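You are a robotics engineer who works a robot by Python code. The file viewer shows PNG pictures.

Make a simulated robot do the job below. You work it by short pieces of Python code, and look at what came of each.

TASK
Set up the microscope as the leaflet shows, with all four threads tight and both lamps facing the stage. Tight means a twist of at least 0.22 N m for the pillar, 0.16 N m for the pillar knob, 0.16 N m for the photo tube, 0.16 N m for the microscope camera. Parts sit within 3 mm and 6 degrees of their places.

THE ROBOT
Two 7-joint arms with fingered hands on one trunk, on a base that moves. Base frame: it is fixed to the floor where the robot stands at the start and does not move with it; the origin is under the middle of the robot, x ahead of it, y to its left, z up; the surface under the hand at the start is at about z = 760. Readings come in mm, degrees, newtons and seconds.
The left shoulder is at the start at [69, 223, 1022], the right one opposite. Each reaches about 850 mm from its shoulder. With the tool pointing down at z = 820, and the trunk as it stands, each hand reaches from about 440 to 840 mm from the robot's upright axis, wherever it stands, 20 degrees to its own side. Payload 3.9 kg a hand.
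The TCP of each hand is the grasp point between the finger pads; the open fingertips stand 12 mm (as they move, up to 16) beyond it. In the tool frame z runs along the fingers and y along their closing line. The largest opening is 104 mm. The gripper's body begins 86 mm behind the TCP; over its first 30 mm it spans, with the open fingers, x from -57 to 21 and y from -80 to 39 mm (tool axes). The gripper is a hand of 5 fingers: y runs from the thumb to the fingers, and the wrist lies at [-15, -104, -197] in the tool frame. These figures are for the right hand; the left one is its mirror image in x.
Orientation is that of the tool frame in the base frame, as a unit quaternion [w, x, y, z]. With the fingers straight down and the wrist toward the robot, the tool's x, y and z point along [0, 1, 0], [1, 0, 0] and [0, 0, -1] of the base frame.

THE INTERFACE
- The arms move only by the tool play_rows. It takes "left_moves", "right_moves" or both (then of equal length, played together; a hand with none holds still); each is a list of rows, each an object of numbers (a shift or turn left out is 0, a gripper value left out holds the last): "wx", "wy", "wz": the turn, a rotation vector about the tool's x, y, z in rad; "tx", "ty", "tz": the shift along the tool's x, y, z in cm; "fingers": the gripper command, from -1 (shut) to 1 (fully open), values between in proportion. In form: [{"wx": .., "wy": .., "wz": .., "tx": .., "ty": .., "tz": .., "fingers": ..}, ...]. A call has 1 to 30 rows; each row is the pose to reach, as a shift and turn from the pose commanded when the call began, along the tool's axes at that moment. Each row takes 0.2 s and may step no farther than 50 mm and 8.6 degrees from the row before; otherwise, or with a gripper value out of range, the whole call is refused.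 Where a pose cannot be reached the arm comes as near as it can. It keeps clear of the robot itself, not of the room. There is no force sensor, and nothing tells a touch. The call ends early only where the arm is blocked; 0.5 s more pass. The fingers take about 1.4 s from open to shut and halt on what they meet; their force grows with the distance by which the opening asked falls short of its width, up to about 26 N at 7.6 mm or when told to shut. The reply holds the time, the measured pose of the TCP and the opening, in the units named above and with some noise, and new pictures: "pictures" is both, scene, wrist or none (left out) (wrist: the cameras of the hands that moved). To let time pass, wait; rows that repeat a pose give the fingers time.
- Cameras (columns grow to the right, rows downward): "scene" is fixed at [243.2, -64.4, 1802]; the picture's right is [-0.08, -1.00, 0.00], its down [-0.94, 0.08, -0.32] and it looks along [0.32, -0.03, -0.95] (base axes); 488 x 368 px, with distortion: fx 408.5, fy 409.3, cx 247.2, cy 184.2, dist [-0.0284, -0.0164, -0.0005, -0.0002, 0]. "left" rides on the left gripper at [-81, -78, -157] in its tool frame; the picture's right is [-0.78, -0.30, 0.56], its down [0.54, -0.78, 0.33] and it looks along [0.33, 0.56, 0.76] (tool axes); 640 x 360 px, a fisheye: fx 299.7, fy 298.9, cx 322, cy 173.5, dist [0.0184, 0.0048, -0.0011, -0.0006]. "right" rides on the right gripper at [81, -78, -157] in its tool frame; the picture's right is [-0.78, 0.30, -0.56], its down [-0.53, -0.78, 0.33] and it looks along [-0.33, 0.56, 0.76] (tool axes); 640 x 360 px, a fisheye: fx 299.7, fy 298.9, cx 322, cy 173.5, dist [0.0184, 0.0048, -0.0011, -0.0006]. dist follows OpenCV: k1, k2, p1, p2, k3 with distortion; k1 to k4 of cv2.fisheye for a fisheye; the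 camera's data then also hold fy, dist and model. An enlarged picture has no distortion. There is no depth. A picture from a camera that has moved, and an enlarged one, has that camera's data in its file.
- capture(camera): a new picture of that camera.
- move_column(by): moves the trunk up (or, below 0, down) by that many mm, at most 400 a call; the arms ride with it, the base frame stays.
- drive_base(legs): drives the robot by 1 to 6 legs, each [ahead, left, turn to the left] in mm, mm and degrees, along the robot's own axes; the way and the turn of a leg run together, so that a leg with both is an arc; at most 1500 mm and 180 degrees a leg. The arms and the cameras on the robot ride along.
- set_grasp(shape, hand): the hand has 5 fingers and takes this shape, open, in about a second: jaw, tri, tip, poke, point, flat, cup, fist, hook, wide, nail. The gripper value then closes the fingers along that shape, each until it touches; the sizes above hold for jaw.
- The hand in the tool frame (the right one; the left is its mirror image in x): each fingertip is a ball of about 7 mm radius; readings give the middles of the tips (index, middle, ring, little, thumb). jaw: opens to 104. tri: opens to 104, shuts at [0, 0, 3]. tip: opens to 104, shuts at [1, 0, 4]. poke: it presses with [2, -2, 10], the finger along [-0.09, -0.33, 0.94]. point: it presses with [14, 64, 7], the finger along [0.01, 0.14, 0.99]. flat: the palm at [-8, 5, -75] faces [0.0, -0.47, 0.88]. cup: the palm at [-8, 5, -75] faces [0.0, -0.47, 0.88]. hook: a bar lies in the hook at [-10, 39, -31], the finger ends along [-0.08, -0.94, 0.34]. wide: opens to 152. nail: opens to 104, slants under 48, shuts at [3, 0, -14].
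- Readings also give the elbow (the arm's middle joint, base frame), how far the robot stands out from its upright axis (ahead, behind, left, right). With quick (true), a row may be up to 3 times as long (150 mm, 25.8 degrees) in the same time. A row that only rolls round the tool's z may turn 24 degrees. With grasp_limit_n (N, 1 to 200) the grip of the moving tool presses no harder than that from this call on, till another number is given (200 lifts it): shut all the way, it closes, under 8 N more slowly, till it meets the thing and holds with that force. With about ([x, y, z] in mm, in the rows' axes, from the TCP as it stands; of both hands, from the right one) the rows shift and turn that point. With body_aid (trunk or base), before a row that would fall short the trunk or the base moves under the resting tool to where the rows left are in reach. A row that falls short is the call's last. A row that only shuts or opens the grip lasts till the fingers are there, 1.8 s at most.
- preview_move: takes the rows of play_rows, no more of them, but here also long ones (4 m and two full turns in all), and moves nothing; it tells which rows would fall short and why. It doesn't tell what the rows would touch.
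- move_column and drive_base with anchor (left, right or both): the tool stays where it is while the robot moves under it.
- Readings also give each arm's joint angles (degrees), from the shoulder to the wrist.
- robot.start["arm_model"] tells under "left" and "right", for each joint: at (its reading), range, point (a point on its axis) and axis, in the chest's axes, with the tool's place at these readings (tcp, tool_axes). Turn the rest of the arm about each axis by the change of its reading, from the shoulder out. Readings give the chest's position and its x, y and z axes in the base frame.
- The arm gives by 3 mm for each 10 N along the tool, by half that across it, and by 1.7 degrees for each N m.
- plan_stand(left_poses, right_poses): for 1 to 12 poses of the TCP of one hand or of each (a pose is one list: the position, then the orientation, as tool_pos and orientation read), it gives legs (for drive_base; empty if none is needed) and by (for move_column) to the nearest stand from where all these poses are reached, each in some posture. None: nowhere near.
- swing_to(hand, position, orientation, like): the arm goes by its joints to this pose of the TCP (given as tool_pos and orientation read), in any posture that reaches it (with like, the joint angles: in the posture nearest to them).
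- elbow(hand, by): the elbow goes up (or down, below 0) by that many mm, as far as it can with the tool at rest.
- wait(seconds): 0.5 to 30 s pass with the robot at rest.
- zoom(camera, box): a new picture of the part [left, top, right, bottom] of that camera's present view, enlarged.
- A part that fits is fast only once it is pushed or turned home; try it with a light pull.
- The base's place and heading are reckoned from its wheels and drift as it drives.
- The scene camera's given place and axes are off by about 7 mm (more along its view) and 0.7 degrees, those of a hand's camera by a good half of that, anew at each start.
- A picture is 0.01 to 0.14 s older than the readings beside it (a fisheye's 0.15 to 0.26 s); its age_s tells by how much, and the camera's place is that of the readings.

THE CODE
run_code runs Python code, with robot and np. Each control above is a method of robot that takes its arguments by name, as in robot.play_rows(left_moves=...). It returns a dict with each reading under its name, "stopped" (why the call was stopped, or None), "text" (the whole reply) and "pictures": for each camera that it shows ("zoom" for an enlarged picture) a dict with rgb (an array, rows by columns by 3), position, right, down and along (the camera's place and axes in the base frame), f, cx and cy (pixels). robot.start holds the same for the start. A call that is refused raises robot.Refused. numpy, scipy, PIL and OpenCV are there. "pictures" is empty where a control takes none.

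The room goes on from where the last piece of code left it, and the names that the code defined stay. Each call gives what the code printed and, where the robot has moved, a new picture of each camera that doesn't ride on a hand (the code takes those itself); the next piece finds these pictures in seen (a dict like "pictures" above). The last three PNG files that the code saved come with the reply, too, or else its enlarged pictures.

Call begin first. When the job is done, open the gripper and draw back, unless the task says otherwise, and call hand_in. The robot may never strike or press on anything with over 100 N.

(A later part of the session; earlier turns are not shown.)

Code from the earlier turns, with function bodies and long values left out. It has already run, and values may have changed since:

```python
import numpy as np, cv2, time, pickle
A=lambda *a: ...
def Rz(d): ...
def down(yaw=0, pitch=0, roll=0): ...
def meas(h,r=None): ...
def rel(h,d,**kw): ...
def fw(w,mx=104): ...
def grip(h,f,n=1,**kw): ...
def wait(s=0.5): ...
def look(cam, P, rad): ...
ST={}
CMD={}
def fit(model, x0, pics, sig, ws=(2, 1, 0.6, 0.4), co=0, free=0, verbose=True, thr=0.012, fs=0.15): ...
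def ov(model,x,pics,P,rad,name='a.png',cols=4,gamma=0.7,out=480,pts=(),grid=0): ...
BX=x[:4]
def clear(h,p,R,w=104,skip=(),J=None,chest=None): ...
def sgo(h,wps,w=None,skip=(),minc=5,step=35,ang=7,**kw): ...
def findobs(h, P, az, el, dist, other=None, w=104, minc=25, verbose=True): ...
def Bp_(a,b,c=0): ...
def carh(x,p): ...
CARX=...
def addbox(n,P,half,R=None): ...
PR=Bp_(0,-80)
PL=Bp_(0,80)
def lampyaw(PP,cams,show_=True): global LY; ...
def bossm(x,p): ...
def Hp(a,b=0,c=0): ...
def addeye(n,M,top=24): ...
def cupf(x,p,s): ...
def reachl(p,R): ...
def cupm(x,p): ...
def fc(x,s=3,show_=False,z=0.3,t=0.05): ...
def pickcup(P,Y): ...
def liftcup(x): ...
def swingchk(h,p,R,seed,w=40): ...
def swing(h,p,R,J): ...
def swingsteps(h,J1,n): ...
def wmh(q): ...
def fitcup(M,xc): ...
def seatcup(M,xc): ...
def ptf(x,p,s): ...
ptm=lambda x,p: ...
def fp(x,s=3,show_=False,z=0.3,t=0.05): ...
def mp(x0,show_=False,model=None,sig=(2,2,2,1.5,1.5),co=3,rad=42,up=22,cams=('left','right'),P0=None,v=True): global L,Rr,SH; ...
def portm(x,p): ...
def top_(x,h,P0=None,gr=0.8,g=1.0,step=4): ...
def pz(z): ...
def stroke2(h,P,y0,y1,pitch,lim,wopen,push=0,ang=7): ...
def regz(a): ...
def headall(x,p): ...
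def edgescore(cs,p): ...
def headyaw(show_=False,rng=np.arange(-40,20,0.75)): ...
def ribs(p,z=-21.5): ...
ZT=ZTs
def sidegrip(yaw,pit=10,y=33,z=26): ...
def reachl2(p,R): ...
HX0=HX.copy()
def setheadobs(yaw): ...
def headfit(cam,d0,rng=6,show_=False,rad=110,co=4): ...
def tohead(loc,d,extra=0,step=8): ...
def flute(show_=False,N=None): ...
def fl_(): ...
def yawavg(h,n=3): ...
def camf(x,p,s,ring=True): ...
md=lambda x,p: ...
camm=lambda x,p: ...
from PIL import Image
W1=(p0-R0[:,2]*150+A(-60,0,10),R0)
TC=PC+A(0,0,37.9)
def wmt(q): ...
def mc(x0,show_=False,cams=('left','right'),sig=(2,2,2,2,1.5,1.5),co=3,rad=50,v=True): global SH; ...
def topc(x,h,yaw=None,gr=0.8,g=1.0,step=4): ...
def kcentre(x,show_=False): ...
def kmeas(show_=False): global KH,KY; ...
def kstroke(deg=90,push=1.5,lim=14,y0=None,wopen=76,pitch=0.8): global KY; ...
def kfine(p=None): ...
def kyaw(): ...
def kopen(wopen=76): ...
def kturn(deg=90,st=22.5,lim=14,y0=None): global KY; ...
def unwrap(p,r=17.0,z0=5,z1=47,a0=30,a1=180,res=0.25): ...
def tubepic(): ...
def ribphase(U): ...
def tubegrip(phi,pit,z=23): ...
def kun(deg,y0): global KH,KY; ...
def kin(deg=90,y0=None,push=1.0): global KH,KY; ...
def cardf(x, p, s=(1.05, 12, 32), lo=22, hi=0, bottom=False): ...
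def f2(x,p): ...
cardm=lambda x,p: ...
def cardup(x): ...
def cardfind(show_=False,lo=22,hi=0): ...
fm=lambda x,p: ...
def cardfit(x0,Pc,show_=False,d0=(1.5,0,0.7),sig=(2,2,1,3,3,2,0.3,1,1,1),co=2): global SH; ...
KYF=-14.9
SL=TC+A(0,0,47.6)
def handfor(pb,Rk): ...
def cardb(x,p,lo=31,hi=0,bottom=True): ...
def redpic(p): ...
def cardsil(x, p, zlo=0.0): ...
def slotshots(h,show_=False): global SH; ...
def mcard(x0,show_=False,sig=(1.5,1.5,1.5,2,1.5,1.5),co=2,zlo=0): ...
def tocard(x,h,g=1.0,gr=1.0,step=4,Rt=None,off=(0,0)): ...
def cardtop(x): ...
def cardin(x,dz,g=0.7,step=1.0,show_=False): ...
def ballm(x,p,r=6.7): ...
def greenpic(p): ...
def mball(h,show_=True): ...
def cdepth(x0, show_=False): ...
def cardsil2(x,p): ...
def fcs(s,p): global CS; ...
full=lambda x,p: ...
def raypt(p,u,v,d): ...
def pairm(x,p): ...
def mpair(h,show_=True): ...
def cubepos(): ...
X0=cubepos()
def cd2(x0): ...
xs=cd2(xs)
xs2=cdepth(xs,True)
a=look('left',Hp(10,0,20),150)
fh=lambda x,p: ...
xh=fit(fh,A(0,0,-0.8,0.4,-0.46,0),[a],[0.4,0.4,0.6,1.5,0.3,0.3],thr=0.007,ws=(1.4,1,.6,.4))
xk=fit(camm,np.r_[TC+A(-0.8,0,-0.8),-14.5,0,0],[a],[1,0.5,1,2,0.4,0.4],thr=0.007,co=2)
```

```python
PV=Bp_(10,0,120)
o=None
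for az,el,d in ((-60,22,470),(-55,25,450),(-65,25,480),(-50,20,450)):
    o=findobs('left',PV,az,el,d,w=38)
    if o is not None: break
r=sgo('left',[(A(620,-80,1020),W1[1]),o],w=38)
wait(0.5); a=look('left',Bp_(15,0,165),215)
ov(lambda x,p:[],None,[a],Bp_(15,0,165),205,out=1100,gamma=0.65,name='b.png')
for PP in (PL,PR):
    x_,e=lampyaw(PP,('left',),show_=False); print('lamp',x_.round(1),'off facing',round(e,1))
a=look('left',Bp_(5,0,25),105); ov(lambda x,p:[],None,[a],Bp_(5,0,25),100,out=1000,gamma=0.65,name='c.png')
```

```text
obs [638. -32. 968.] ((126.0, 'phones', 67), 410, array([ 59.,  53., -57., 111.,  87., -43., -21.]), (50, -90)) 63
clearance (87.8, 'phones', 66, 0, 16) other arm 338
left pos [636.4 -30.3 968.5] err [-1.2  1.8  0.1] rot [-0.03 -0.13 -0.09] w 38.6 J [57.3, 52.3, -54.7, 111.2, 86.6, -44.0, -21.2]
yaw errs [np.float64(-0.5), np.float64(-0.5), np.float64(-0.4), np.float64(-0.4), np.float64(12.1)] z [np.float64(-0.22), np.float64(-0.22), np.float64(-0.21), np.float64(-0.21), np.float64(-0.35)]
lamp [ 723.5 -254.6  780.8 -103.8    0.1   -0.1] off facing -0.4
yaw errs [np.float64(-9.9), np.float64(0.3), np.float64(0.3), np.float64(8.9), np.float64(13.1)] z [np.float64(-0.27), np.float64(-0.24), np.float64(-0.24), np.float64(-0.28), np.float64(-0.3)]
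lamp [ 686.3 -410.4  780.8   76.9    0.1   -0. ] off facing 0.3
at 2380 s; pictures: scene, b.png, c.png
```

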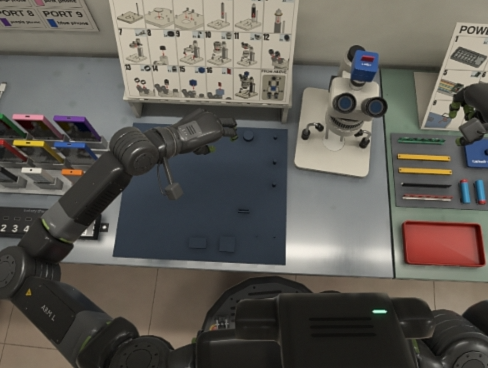

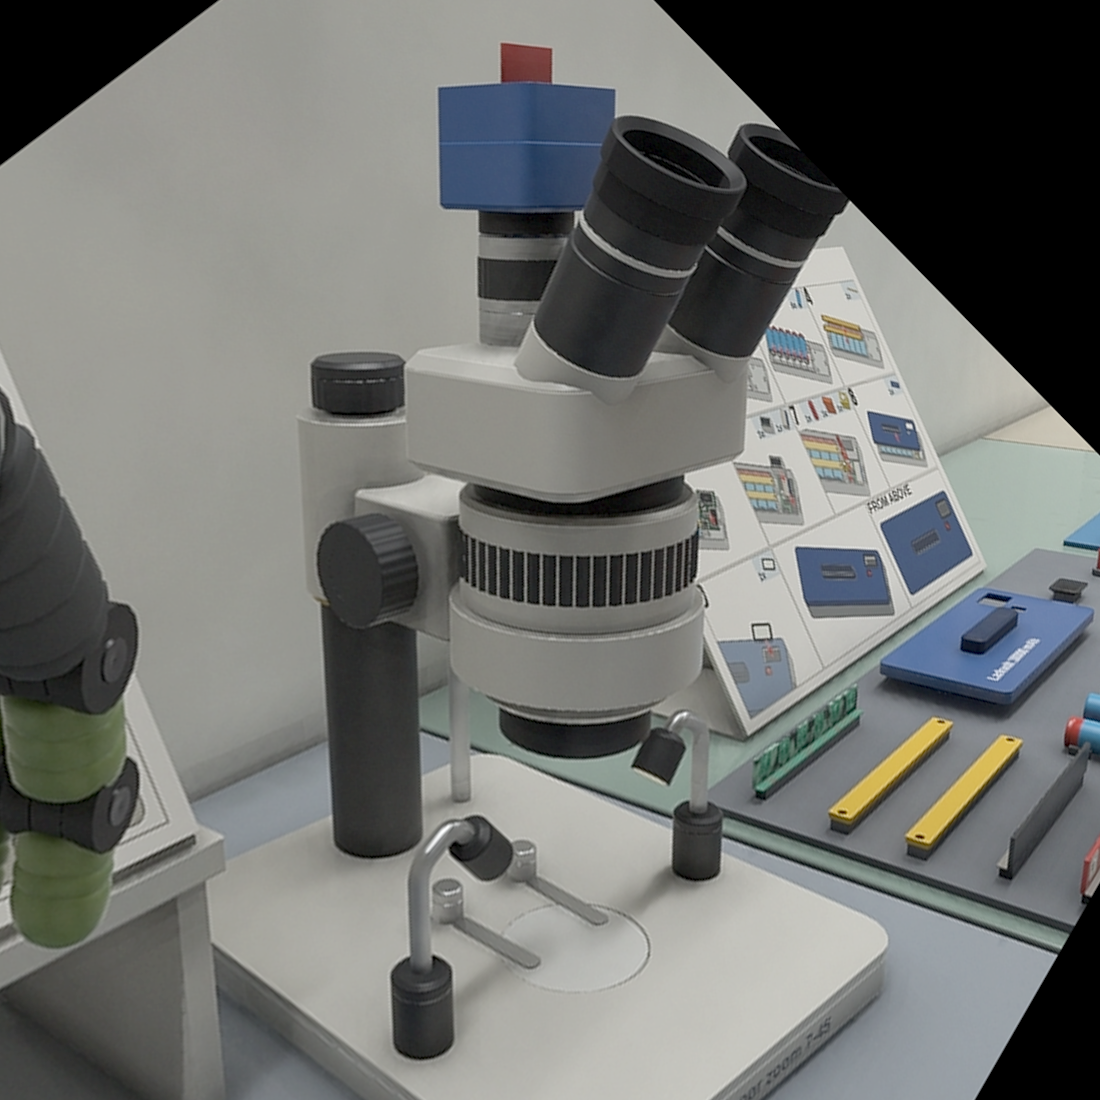

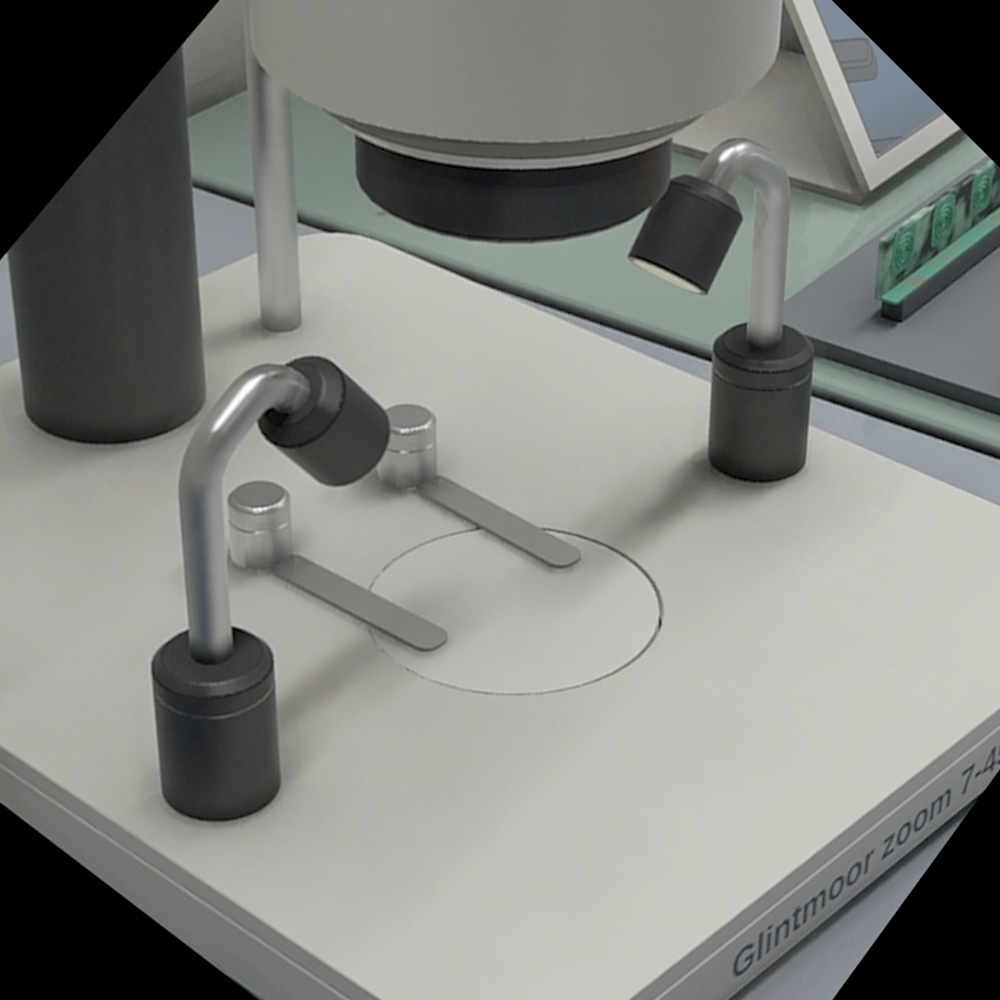

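```python
r=sgo('left',[(A(540,80,990),CMD['left'][1])],w=40)
r=sgo('right',[(A(500,-480,1100),down(0))],w=40)
grip('left',1,n=3); grip('right',1,n=3); wait(1)
for h in ('left','right'): print(h,meas(h)[0].round(),clear(h,CMD[h][0],CMD[h][1],104)[:2],ST['r'][h+'_elbow'])
r=robot.capture(camera='scene'); Image.fromarray(r['pictures']['scene']['rgb']).resize((1220,920),Image.LANCZOS).save('a.png')
Image.fromarray(robot.start['pictures']['scene']['rgb']).resize((1220,920),Image.LANCZOS).save('b.png')
```

```text
clearance (135.3, 'phones', 67, 0, 5) other arm 425
left pos [539.6  80.4 989. ] err [-0.4  0.4 -1. ] rot [-0.2  -0.03  0.01] w 38.6 J [42.2, 83.4, -43.4, 125.4, 116.7, -36.5, -43.9]
clearance (120.5, 'cupR1', 4, 0, 2) other arm 480
right pos [ 498.1 -481.2 1103.6] err [-1.9 -1.2  3.6] rot [ 0.  0. -0.] w 40.2 J [116.3, 91.4, -80.8, 133.4, 87.1, -86.9, 42.5]
left width 99.3 tips [[-8.0, 57.6, 3.2], [8.5, 60.0, 3.7], [24.6, -6.8, -55.6], [37.6, -8.2, -60.8], [0.0, -59.3, 0.8]]
right width 97.2 tips [[-0.1, 57.1, 3.6], [-7.9, -3.6, -47.8], [-25.5, -6.5, -54.4], [-36.2, -7.1, -61.6], [0.3, -60.1, 1.2]]
left [539.  80. 989.] (166.9, 'phones') [218.5, 414.0, 1136.3]
right [ 498. -481. 1103.] (126.2, 'cupR1') [196.7, -686.2, 1172.1]
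at 2397 s; pictures: scene, a.png, b.png
```

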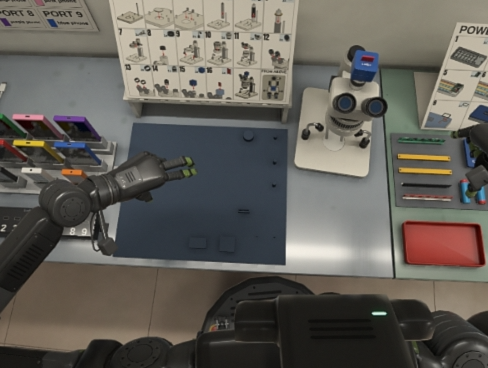

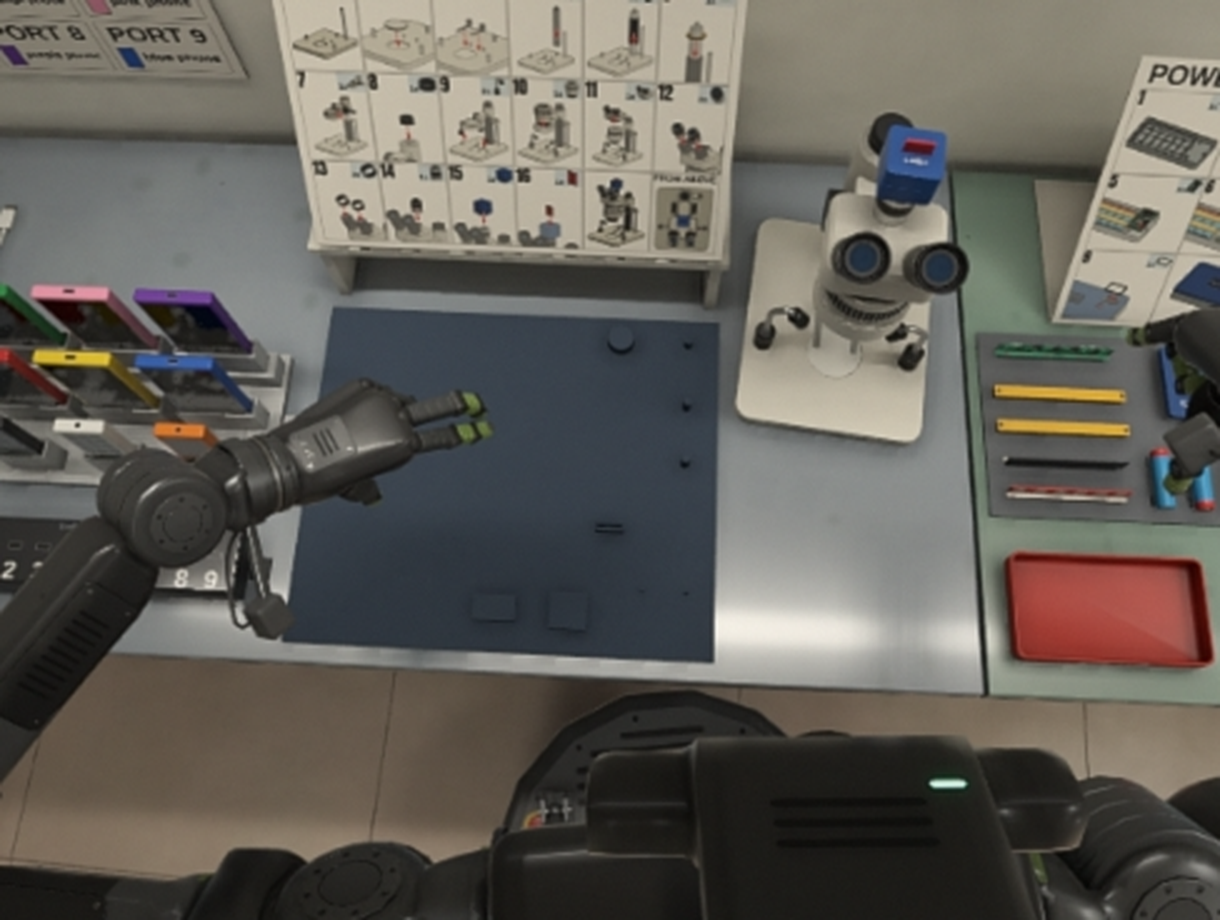

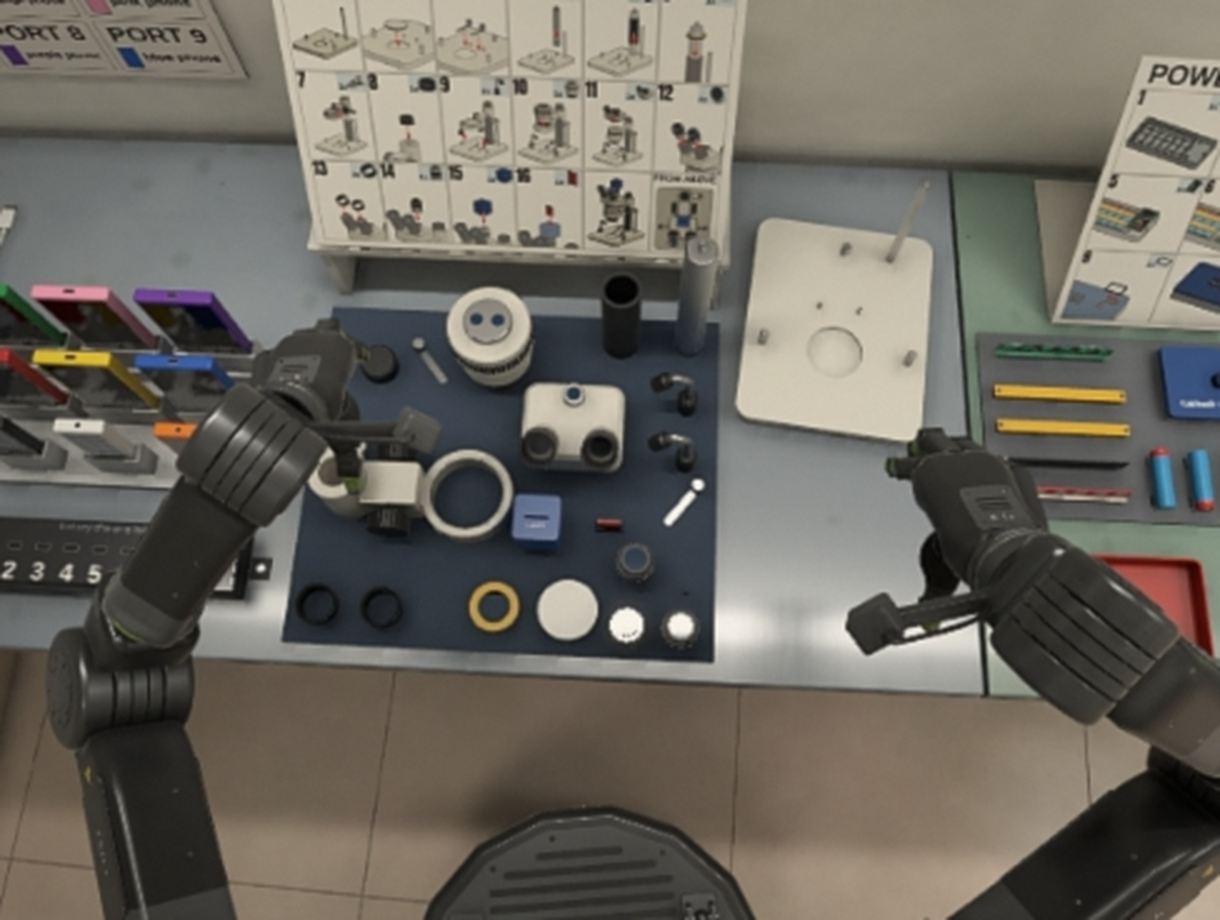

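Request:
hand_in()

```text
Handed in.
```

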